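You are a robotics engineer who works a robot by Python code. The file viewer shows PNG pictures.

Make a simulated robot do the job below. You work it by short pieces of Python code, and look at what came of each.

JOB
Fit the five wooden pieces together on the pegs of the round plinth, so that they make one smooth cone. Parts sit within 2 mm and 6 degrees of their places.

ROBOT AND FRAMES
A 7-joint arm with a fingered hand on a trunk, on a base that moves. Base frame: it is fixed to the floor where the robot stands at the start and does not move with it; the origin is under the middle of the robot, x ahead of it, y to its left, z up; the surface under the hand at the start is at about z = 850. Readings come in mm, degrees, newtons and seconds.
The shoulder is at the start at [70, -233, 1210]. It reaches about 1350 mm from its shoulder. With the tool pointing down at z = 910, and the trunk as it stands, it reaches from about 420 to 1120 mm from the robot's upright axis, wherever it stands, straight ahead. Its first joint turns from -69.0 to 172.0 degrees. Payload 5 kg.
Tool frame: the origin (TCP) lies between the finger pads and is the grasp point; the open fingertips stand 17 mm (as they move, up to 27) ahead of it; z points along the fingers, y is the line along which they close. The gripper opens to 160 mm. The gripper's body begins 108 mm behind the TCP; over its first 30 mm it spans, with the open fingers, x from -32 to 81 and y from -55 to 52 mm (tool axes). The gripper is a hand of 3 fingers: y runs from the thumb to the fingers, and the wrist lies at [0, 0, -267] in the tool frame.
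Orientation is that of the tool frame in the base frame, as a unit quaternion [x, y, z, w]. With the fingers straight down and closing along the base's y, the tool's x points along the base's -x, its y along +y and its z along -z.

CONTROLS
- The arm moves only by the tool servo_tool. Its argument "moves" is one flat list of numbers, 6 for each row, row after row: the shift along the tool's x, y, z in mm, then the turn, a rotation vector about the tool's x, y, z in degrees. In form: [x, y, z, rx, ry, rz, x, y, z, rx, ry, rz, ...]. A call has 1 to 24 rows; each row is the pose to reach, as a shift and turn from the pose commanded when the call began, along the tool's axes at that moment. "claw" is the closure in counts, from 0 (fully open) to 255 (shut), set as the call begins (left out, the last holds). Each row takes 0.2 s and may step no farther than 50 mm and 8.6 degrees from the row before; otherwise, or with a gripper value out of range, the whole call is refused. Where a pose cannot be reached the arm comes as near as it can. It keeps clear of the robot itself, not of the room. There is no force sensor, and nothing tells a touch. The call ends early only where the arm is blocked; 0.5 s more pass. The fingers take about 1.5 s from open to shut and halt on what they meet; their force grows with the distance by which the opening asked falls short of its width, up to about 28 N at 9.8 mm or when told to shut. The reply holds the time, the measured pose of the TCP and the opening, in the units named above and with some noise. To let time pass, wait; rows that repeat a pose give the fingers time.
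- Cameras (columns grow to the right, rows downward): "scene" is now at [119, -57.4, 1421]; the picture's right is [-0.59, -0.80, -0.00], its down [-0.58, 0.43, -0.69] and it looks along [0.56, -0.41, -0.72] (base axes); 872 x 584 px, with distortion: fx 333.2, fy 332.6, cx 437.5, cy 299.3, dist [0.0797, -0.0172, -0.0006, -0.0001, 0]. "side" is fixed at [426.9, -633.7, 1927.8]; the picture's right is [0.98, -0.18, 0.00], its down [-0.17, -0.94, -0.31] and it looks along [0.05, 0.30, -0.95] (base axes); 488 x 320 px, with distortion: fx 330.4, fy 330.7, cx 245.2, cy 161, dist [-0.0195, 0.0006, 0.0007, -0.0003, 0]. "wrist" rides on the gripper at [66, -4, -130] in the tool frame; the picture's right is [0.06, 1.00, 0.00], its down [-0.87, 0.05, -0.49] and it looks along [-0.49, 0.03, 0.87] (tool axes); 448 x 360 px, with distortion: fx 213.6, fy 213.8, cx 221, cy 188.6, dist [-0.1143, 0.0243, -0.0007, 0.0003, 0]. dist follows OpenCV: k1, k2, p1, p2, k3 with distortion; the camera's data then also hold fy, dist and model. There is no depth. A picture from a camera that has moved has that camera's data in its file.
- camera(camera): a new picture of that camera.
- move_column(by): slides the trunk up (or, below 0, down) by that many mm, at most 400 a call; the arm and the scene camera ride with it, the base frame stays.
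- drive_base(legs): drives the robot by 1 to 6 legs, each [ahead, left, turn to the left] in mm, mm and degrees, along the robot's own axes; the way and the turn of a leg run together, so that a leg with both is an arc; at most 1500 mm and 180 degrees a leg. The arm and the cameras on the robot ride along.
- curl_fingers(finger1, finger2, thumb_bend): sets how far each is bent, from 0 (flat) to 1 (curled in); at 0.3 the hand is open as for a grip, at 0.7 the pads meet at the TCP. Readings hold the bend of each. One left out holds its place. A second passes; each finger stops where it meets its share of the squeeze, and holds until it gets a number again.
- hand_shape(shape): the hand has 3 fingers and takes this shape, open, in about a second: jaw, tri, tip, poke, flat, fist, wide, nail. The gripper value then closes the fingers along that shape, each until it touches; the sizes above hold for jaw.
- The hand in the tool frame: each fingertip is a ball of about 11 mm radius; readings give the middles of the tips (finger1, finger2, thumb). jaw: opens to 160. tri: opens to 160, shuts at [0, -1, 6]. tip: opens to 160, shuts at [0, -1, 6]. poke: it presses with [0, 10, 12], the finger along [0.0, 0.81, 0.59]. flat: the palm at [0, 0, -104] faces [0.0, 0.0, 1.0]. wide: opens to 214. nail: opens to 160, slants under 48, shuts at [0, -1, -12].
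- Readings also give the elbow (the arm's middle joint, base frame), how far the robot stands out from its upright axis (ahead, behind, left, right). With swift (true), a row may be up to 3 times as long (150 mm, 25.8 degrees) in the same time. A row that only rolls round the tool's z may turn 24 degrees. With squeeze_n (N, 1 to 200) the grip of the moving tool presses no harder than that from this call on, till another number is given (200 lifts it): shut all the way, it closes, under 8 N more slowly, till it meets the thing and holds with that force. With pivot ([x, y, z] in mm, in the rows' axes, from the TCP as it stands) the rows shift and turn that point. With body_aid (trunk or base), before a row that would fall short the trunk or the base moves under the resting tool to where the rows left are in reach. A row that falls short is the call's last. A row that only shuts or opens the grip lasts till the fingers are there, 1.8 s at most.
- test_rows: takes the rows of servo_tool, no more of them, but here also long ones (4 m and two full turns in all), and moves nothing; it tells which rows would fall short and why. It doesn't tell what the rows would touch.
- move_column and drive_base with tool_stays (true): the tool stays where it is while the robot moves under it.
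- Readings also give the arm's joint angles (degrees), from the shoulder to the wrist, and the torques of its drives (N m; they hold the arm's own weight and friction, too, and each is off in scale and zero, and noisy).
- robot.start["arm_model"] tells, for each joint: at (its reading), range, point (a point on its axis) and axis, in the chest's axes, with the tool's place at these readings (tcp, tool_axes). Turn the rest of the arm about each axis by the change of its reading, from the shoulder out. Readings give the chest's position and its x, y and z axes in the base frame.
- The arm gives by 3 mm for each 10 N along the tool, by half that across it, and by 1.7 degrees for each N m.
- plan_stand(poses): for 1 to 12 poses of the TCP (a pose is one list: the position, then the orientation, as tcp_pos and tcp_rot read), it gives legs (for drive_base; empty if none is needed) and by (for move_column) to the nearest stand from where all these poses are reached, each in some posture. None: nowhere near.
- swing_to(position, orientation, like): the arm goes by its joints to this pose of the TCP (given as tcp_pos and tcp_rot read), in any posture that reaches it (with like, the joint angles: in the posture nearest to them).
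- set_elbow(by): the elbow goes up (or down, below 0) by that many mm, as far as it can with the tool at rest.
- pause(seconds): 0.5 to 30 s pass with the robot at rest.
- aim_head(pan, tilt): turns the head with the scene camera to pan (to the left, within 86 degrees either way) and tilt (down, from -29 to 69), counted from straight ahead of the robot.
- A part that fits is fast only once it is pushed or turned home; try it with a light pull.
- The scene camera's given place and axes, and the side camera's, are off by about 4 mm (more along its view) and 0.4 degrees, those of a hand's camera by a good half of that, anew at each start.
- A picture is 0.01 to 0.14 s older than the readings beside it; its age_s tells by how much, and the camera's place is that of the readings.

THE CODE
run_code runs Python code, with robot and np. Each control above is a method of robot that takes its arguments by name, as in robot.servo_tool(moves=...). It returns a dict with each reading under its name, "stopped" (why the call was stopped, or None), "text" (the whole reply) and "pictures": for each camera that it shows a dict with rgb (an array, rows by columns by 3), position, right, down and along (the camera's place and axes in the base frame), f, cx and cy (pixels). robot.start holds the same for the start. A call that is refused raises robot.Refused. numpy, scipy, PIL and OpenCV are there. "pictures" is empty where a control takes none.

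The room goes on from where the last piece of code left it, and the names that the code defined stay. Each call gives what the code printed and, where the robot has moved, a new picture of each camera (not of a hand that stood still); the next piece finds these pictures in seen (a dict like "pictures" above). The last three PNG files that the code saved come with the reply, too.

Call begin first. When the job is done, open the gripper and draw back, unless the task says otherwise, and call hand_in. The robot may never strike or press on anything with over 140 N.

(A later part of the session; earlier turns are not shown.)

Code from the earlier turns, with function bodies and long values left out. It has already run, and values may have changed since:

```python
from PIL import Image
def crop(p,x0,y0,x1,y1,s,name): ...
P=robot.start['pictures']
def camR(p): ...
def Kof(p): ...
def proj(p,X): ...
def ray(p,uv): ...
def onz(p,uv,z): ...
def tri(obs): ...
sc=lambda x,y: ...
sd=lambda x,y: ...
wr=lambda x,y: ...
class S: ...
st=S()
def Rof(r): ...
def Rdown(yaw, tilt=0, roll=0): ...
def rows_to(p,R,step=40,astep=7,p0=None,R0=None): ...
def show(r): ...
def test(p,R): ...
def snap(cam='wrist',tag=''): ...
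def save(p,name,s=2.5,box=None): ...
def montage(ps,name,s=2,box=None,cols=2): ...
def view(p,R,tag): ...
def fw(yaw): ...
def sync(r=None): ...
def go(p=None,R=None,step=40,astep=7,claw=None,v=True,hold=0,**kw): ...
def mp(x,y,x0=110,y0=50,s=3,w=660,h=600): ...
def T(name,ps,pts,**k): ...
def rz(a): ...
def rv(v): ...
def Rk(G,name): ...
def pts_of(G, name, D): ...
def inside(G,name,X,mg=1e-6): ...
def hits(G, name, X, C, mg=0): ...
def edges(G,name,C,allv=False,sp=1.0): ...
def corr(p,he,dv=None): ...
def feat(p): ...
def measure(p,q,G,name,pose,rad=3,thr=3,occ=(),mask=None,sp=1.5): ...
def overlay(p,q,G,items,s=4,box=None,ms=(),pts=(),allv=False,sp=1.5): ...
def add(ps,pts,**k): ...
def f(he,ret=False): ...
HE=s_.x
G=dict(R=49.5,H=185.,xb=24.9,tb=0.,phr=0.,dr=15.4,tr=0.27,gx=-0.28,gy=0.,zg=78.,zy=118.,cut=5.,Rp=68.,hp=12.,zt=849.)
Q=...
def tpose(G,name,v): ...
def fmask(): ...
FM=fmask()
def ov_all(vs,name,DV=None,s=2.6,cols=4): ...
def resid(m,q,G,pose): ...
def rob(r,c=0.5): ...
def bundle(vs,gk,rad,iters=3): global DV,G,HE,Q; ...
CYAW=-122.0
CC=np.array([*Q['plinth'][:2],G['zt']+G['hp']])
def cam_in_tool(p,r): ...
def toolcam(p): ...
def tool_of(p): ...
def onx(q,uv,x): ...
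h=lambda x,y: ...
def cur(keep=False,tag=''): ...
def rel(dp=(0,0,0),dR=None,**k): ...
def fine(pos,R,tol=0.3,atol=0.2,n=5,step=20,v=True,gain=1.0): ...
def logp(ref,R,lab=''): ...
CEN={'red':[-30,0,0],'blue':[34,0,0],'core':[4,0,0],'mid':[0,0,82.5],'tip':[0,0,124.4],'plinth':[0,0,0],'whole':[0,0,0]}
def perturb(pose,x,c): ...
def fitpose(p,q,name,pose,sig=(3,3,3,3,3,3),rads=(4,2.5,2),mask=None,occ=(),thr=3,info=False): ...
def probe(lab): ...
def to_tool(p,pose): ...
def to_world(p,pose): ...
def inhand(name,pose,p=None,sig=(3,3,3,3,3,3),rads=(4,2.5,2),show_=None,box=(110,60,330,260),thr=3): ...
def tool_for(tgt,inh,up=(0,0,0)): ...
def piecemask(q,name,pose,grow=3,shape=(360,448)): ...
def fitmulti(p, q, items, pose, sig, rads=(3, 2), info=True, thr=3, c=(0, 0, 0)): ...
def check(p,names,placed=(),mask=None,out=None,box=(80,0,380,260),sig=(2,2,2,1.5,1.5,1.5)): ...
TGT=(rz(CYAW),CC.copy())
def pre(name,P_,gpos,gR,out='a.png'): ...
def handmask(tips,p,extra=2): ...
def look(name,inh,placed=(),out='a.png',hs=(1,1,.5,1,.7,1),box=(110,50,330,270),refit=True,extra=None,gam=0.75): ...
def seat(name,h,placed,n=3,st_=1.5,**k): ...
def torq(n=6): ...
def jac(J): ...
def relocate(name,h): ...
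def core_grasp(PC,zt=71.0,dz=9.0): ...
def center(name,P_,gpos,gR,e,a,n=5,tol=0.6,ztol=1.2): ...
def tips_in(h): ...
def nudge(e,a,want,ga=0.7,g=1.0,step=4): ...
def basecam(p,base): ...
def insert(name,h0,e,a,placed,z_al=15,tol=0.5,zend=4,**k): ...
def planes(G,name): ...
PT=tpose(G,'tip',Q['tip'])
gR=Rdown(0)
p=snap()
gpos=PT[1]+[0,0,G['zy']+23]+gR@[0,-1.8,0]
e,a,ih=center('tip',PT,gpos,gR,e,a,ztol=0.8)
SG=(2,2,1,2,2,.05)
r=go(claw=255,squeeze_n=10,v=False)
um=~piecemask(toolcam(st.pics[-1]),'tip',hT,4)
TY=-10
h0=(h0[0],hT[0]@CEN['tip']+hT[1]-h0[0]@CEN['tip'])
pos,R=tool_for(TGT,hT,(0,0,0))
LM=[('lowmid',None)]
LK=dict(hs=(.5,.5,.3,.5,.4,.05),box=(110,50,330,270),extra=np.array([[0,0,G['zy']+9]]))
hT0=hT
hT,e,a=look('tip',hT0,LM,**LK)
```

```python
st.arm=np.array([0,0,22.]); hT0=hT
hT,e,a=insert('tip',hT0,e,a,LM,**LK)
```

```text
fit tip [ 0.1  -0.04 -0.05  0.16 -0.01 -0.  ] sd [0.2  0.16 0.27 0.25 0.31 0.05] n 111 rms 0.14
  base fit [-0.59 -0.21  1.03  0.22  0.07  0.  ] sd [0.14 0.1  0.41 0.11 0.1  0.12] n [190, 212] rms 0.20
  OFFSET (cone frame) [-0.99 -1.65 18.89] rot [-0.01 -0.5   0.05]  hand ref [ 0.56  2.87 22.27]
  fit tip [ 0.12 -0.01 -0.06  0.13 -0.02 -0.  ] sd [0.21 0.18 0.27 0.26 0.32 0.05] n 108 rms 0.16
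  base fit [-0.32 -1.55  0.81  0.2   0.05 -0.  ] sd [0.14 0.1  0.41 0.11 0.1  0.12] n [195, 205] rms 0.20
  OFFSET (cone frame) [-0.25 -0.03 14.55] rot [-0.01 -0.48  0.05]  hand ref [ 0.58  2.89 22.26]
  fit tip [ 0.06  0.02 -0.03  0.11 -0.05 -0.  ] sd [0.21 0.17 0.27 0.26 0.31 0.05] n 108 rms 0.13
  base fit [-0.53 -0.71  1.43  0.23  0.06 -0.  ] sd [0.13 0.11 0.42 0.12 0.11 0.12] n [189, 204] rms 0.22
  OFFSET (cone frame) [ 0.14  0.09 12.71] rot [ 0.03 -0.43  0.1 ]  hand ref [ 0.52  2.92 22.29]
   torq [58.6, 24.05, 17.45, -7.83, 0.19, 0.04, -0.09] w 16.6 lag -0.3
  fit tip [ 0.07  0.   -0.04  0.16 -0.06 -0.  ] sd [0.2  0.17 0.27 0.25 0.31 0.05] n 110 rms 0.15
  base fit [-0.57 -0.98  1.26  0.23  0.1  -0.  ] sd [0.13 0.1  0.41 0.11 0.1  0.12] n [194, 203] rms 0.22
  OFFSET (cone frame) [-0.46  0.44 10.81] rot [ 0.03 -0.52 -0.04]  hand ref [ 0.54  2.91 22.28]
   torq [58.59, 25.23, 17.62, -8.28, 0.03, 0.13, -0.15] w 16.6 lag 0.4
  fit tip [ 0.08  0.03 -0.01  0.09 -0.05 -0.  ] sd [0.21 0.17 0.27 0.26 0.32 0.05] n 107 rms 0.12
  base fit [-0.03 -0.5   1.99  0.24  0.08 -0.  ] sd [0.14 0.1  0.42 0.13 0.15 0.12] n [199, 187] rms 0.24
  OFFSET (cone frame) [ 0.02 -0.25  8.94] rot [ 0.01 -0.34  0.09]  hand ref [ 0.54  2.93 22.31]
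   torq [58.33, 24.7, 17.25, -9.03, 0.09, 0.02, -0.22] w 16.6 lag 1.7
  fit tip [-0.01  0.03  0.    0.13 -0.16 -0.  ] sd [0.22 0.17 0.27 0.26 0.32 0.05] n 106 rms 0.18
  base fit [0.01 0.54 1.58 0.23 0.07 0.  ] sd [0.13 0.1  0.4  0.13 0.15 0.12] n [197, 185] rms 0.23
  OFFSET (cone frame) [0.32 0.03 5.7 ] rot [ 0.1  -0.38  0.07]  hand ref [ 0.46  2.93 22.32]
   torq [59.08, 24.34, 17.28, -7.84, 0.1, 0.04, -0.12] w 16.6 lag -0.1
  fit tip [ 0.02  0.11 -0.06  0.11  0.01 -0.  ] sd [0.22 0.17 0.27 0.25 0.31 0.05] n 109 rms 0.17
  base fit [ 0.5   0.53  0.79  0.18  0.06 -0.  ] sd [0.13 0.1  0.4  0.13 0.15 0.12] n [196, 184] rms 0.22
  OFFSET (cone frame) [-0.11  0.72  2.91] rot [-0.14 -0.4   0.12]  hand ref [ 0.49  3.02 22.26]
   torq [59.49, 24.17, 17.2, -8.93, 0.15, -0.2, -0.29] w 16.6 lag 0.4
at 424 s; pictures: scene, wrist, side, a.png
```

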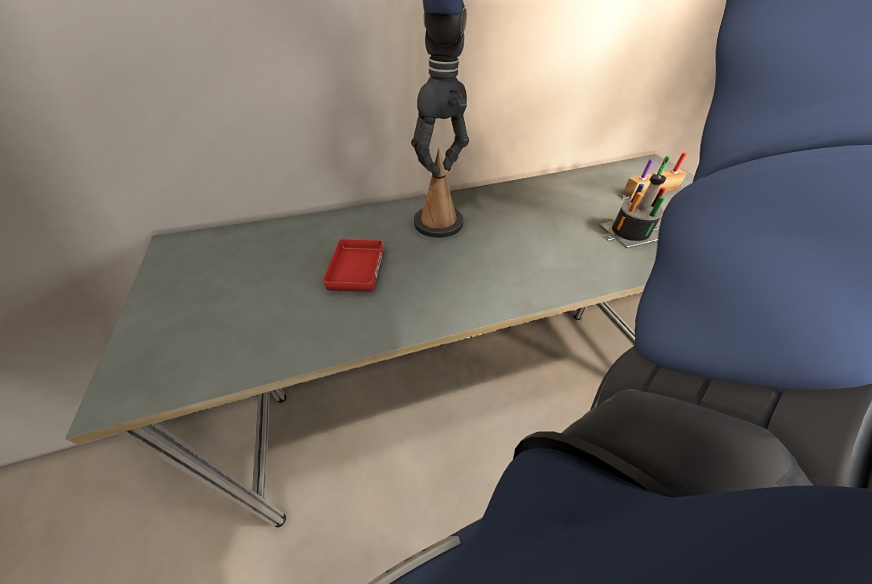

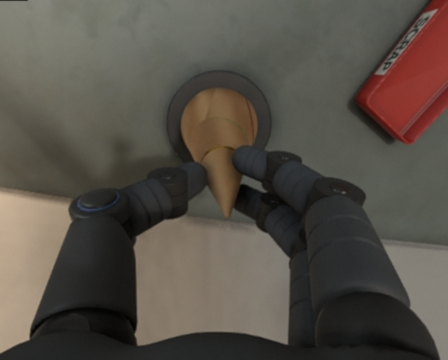

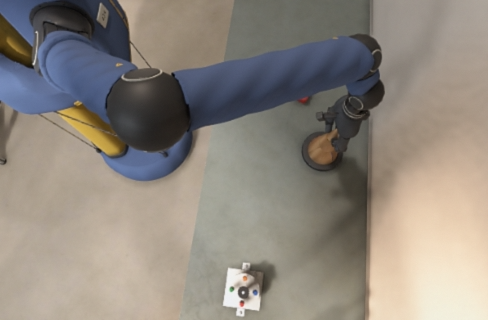

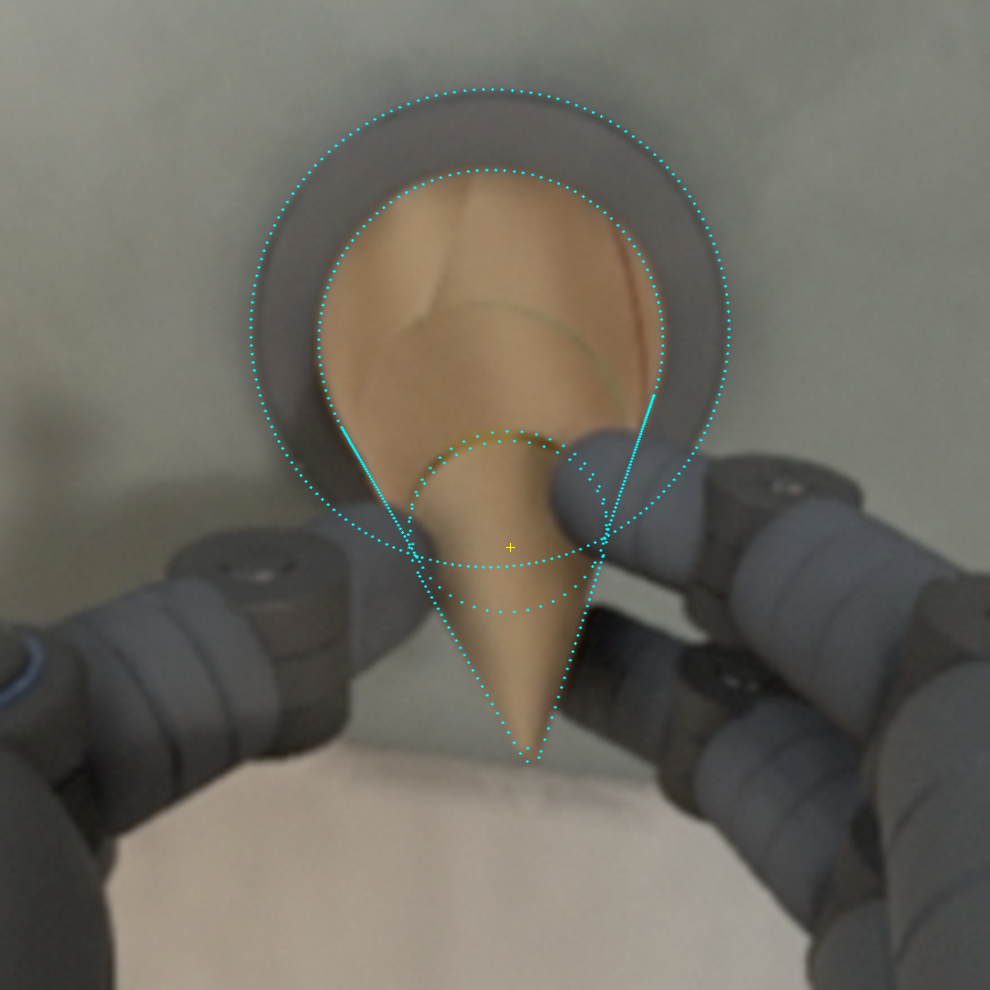

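```python
for i in range(3):
    rel(TGT[0]@[0,-0.15,-1.5],step=2,v=False); st.last=robot.pause(seconds=0.5); hT,e,a=look('tip',hT0,LM,out=None,**LK); print('   ',st.last['joint torques'],st.last['tcp_pos'],st.cp)
    if st.last['joint torques'][0]<56.3: break
rel([0,0,0.8],v=False)
r=go(claw=205,v=False); print(r['grip_width']); go(claw=130,v=False); st.unmask=None
rel([0,0,100],step=15); go(claw=0,v=False)
```

```text
fit tip [ 0.01  0.08 -0.02  0.1  -0.07 -0.  ] sd [0.24 0.17 0.27 0.25 0.32 0.05] n 110 rms 0.19
  base fit [-0.18 -0.24  1.8   0.2   0.06 -0.  ] sd [0.13 0.1  0.41 0.13 0.15 0.12] n [197, 179] rms 0.24
  OFFSET (cone frame) [-0.    0.07  1.81] rot [ 0.02 -0.42  0.13]  hand ref [ 0.48  2.98 22.3 ]
    [58.49, 23.95, 17.04, -8.77, 0.24, 0.01, -0.13] [753.5, -312.8, 1014.6] [ 752.55 -311.99 1014.92]
  fit tip [-0.02  0.08 -0.01  0.14 -0.11 -0.  ] sd [0.27 0.19 0.28 0.27 0.33 0.05] n 102 rms 0.15
  base fit [ 0.3  -0.83  1.89  0.18  0.06 -0.  ] sd [0.13 0.1  0.42 0.13 0.15 0.12] n [196, 178] rms 0.24
  OFFSET (cone frame) [0.62 0.11 0.21] rot [ 0.08 -0.3   0.08]  hand ref [ 0.44  2.98 22.31]
    [59.46, 24.23, 16.23, -7.82, -0.09, -0.06, -0.24] [753.5, -313.2, 1013.1] [ 752.42 -311.91 1013.42]
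  fit tip [ 0.11  0.06 -0.08  0.12  0.09  0.  ] sd [0.27 0.19 0.28 0.27 0.33 0.05] n 105 rms 0.15
  base fit [0.23 0.77 1.98 0.21 0.06 0.  ] sd [0.13 0.1  0.42 0.13 0.15 0.12] n [192, 180] rms 0.26
  OFFSET (cone frame) [ 0.09  0.5  -0.36] rot [-0.16 -0.34  0.15]  hand ref [ 0.58  2.97 22.25]
    [58.45, 23.46, 17.62, -8.61, 0.22, -0.04, -0.22] [754.0, -313.2, 1012.4] [ 752.29 -311.83 1011.92]
30.4
t 432.0 pos [752.3, -312.0, 1112.2] err [ 0.  -0.2 -0.5] rerr [-0.03  0.02 -0.25] w 77.5 J [-32.0, 140.5, 23.3, 88.2, -68.4, 42.5, 42.1] stopped None
at 433 s; pictures: scene, wrist, side
```

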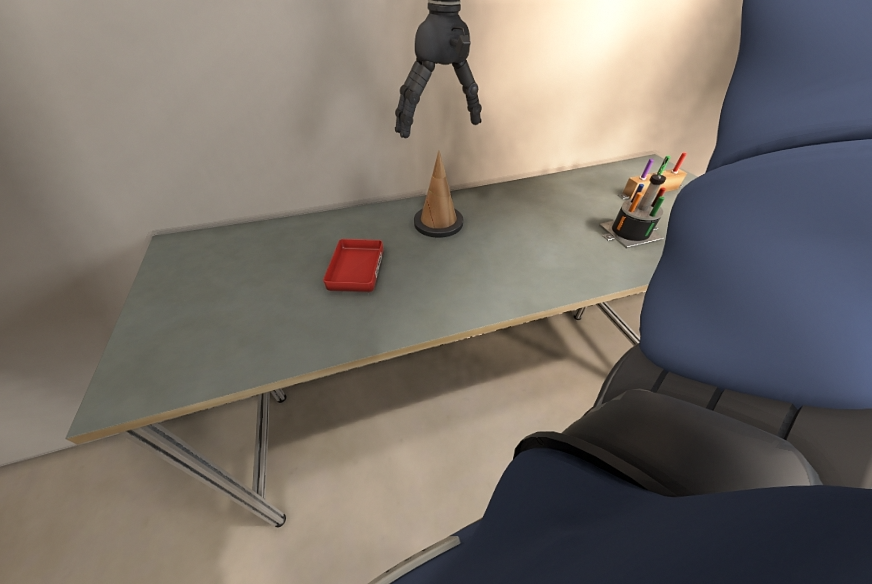

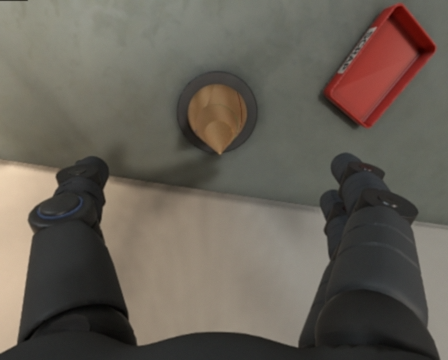

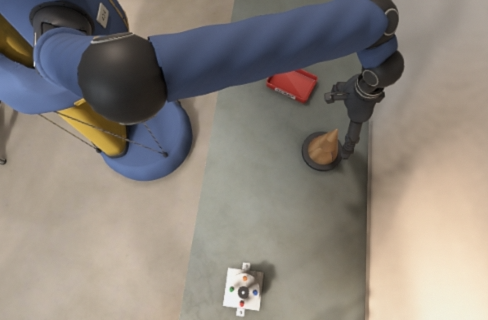

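```python
go([660,-285,1110],Rdown(-20,-15))
fin=[]
for yaw in (-32,40):
    fin.append(view(np.r_[CC[:2],1005]-fw(yaw)*65,Rdown(yaw,-35),'final'))
    go(np.r_[CC[:2],1060]-fw(yaw)*110,Rdown(yaw,-25),v=False)
ims=[]
for p in fin:
    q=corr(p,HE); base,ms=fitmulti(p,q,[('plinth',None,FM),('whole',None,FM)],TGT,(1,1,.7,.15,.15,.15))
    ims+=[overlay(p,q,G,[],s=3.6,box=(150,10,300,230)),overlay(p,q,G,[('whole',base),('plinth',base)],s=3.6,box=(150,10,300,230),sp=4)]
    po,x,m=fitpose(p,q,'tip',base,sig=(2,2,2,2,2,.05),mask=FM,info=True)
montage(ims,'a.png',1,cols=4)
go([560,-250,1120],Rdown(0)); st.last=robot.pause(seconds=2)
s_=snap('scene'); c=proj(s_,CC+[0,0,90])[0].astype(int); save(s_,'b.png',8,(c[0]-45,c[1]-60,c[0]+45,c[1]+55))
sd2=snap('side'); montage([P['side'],sd2],'c.png',3,box=(190,40,380,320))
```

```text
t 434.3 pos [661.7, -285.8, 1109.7] err [ 1.7 -0.8 -0.3] rerr [ 0.3  -0.36 -0.41] w 159.4 J [-18.3, 128.5, 25.7, 114.0, -68.5, 19.7, 67.0] stopped None
t 435.5 pos [701.4, -274.7, 1005.0] err [ 3.2 -0.8 -0. ] rerr [-0.09  0.12 -0.43] w 159.4 J [-29.1, 130.7, 24.9, 124.7, -61.9, -13.2, 92.0] stopped None
t 439.5 pos [703.0, -349.7, 1005.1] err [-0.5  0.4  0.1] rerr [-0.12  0.17 -0.16] w 159.4 J [-14.2, 105.1, 15.0, 106.7, -50.3, 21.9, -7.5] stopped None
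  base fit [ 0.45 -1.07 -0.55  0.34 -0.09 -0.  ] sd [0.16 0.12 0.23 0.08 0.12 0.15] n [268, 341] rms 0.26
  fit tip [ 0.22 -0.31 -0.3   0.13  0.56  0.  ] sd [1.19 0.74 0.42 1.05 1.61 0.05] n 138 rms 0.16
  base fit [ 1.33 -0.07 -0.85  0.32  0.3  -0.  ] sd [0.14 0.13 0.21 0.09 0.11 0.15] n [264, 341] rms 0.23
  fit tip [-0.29 -0.47 -0.43 -0.44  0.23  0.  ] sd [1.06 0.89 0.33 1.13 1.34 0.05] n 138 rms 0.14
t 442.5 pos [562.0, -251.6, 1119.5] err [ 2.  -1.6 -0.5] rerr [-0.34 -0.23 -0.69] w 159.4 J [-12.9, 131.6, 21.7, 117.7, -72.2, 36.5, 47.3] stopped None
at 445 s; pictures: scene, wrist, side, b.png, c.png
```

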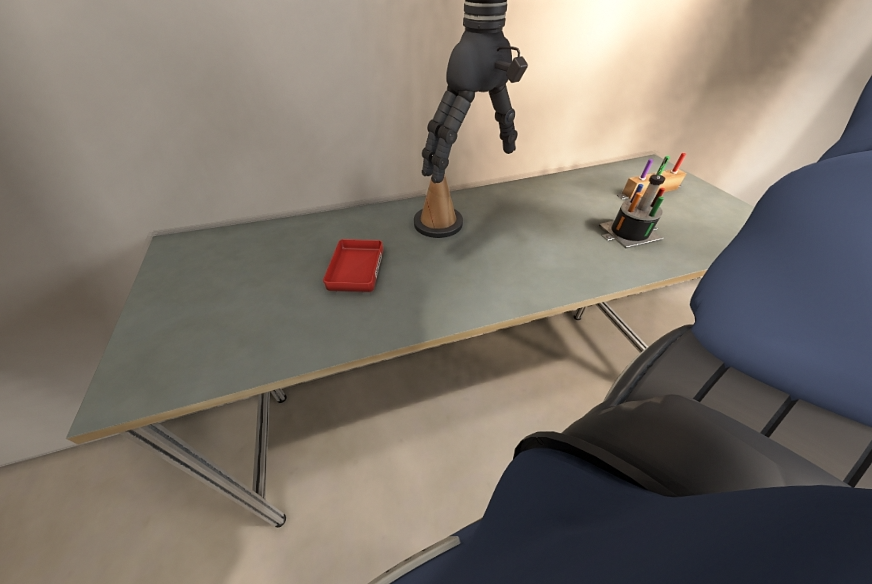

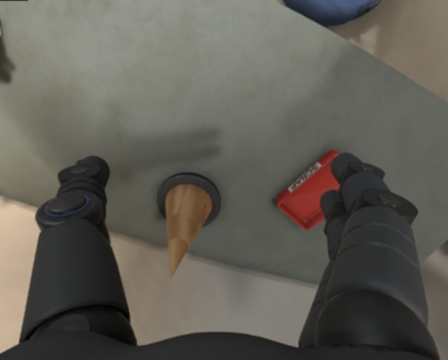

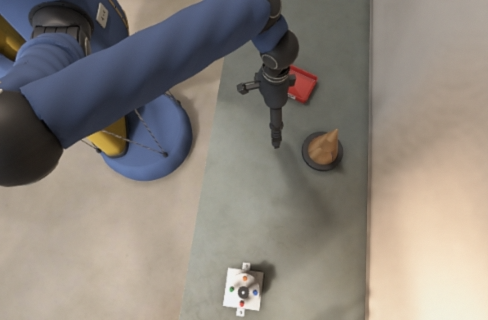

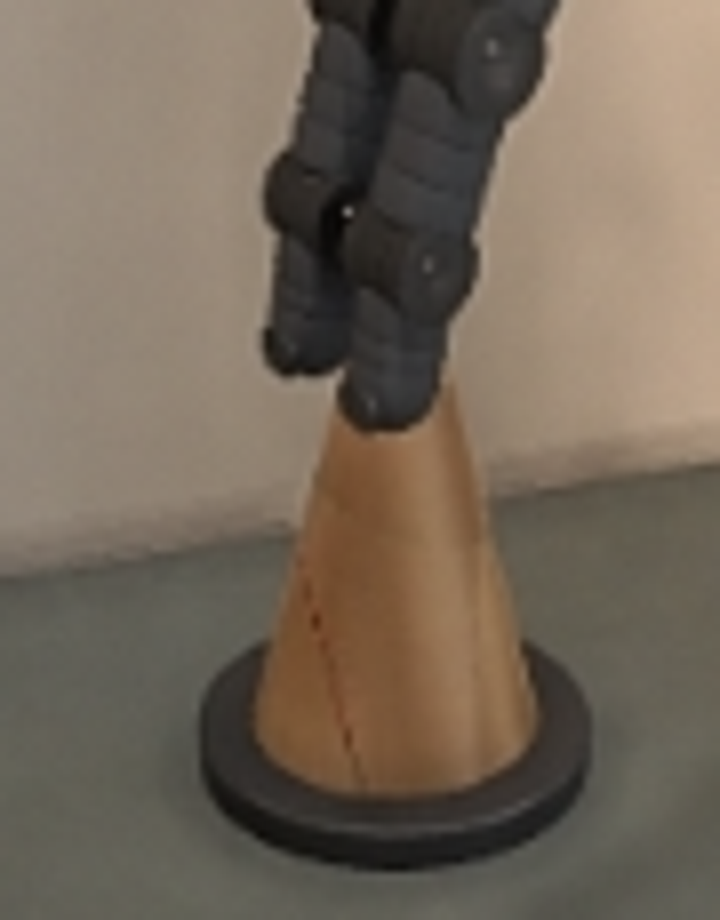

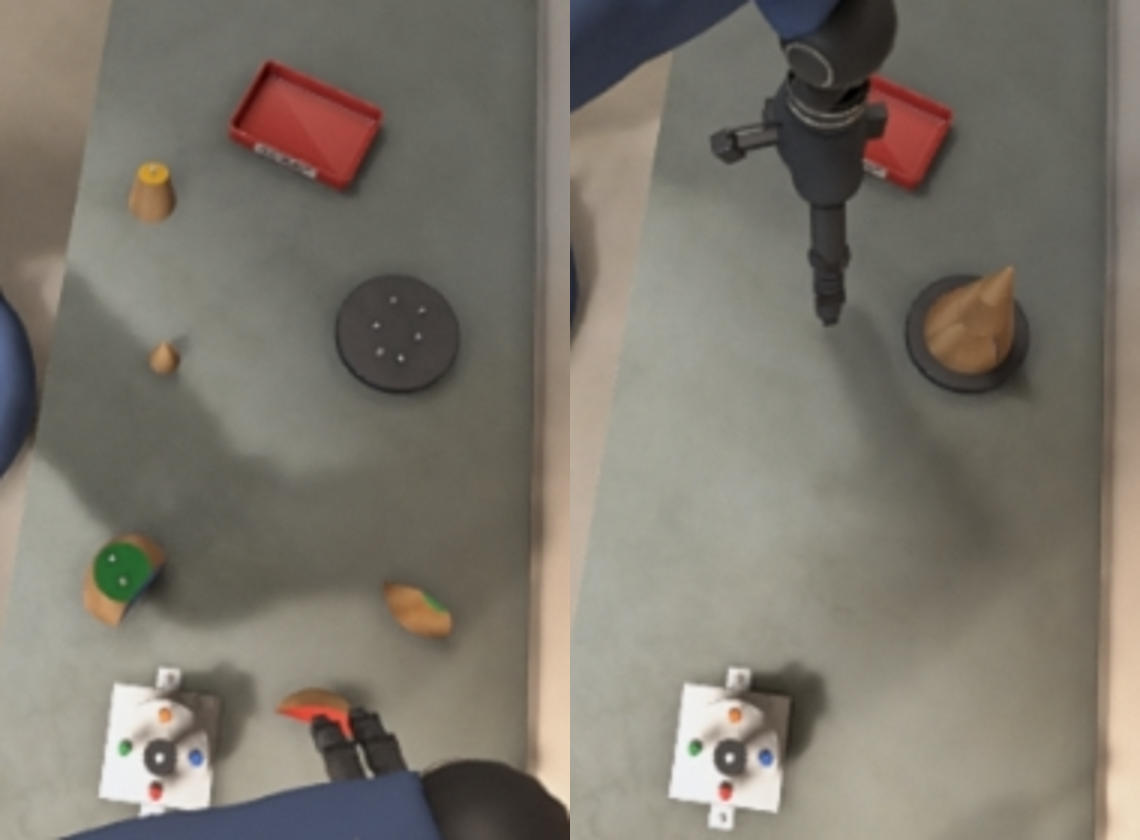

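View /workdir/runs/start0/a.png

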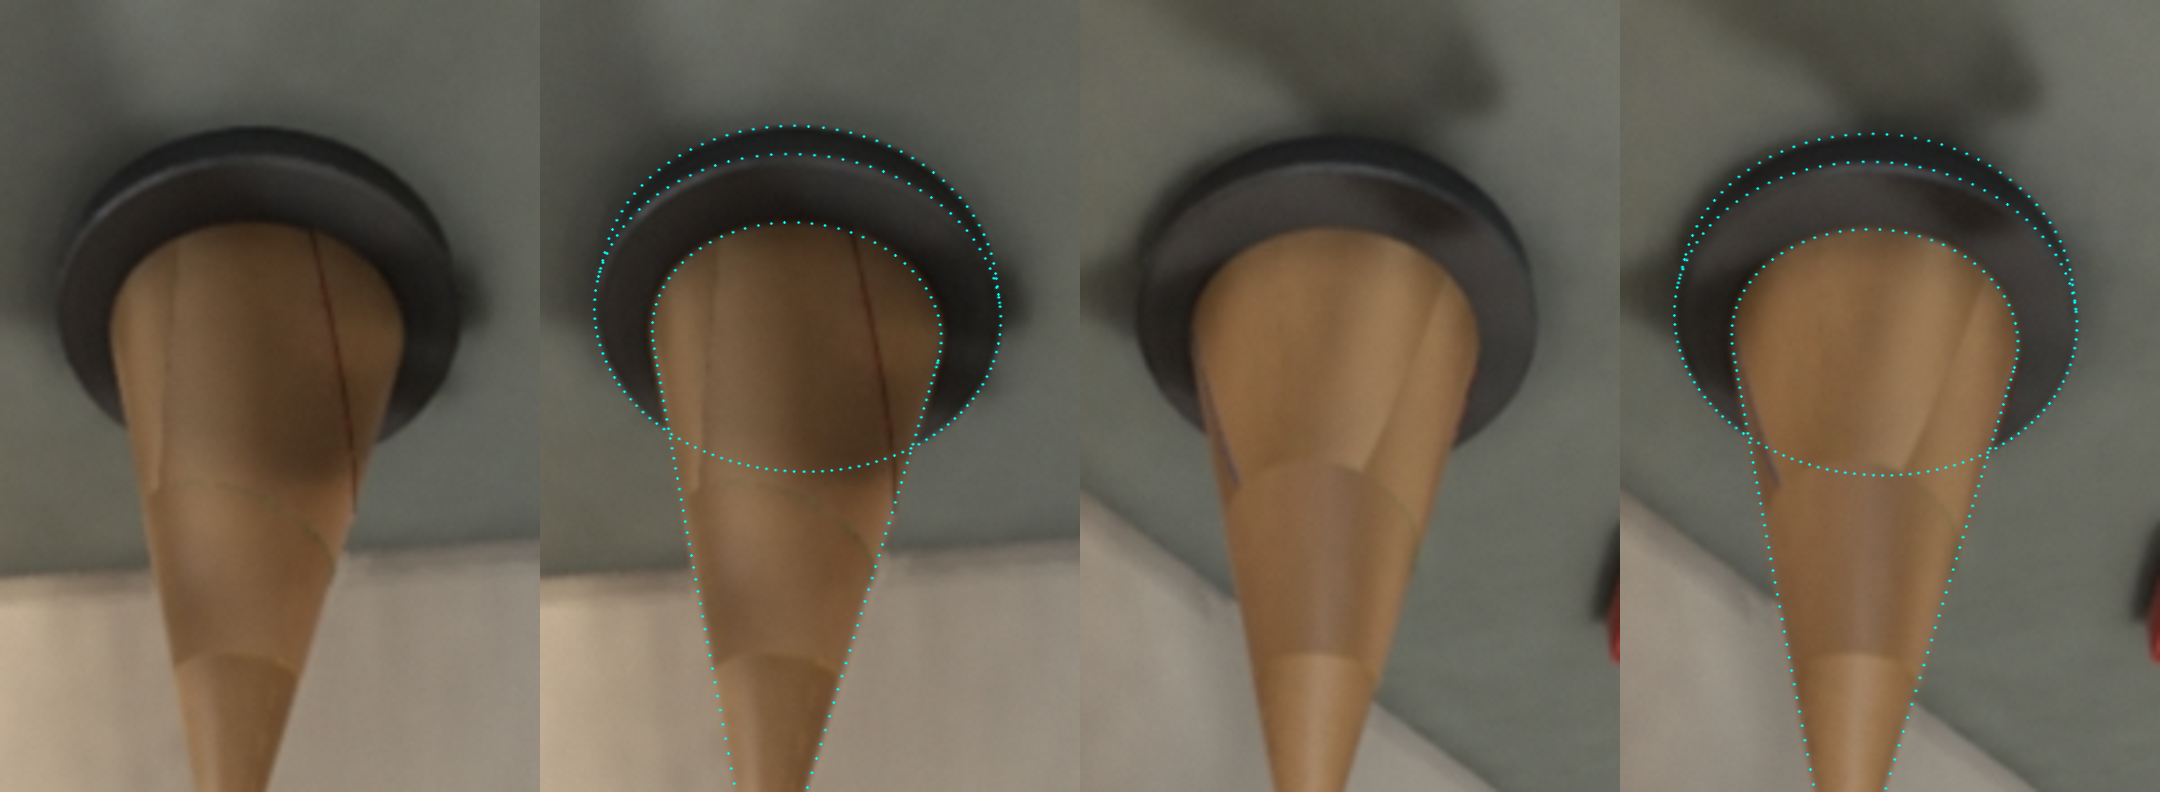

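Request:
hand_in()

```text
Handed in.
```

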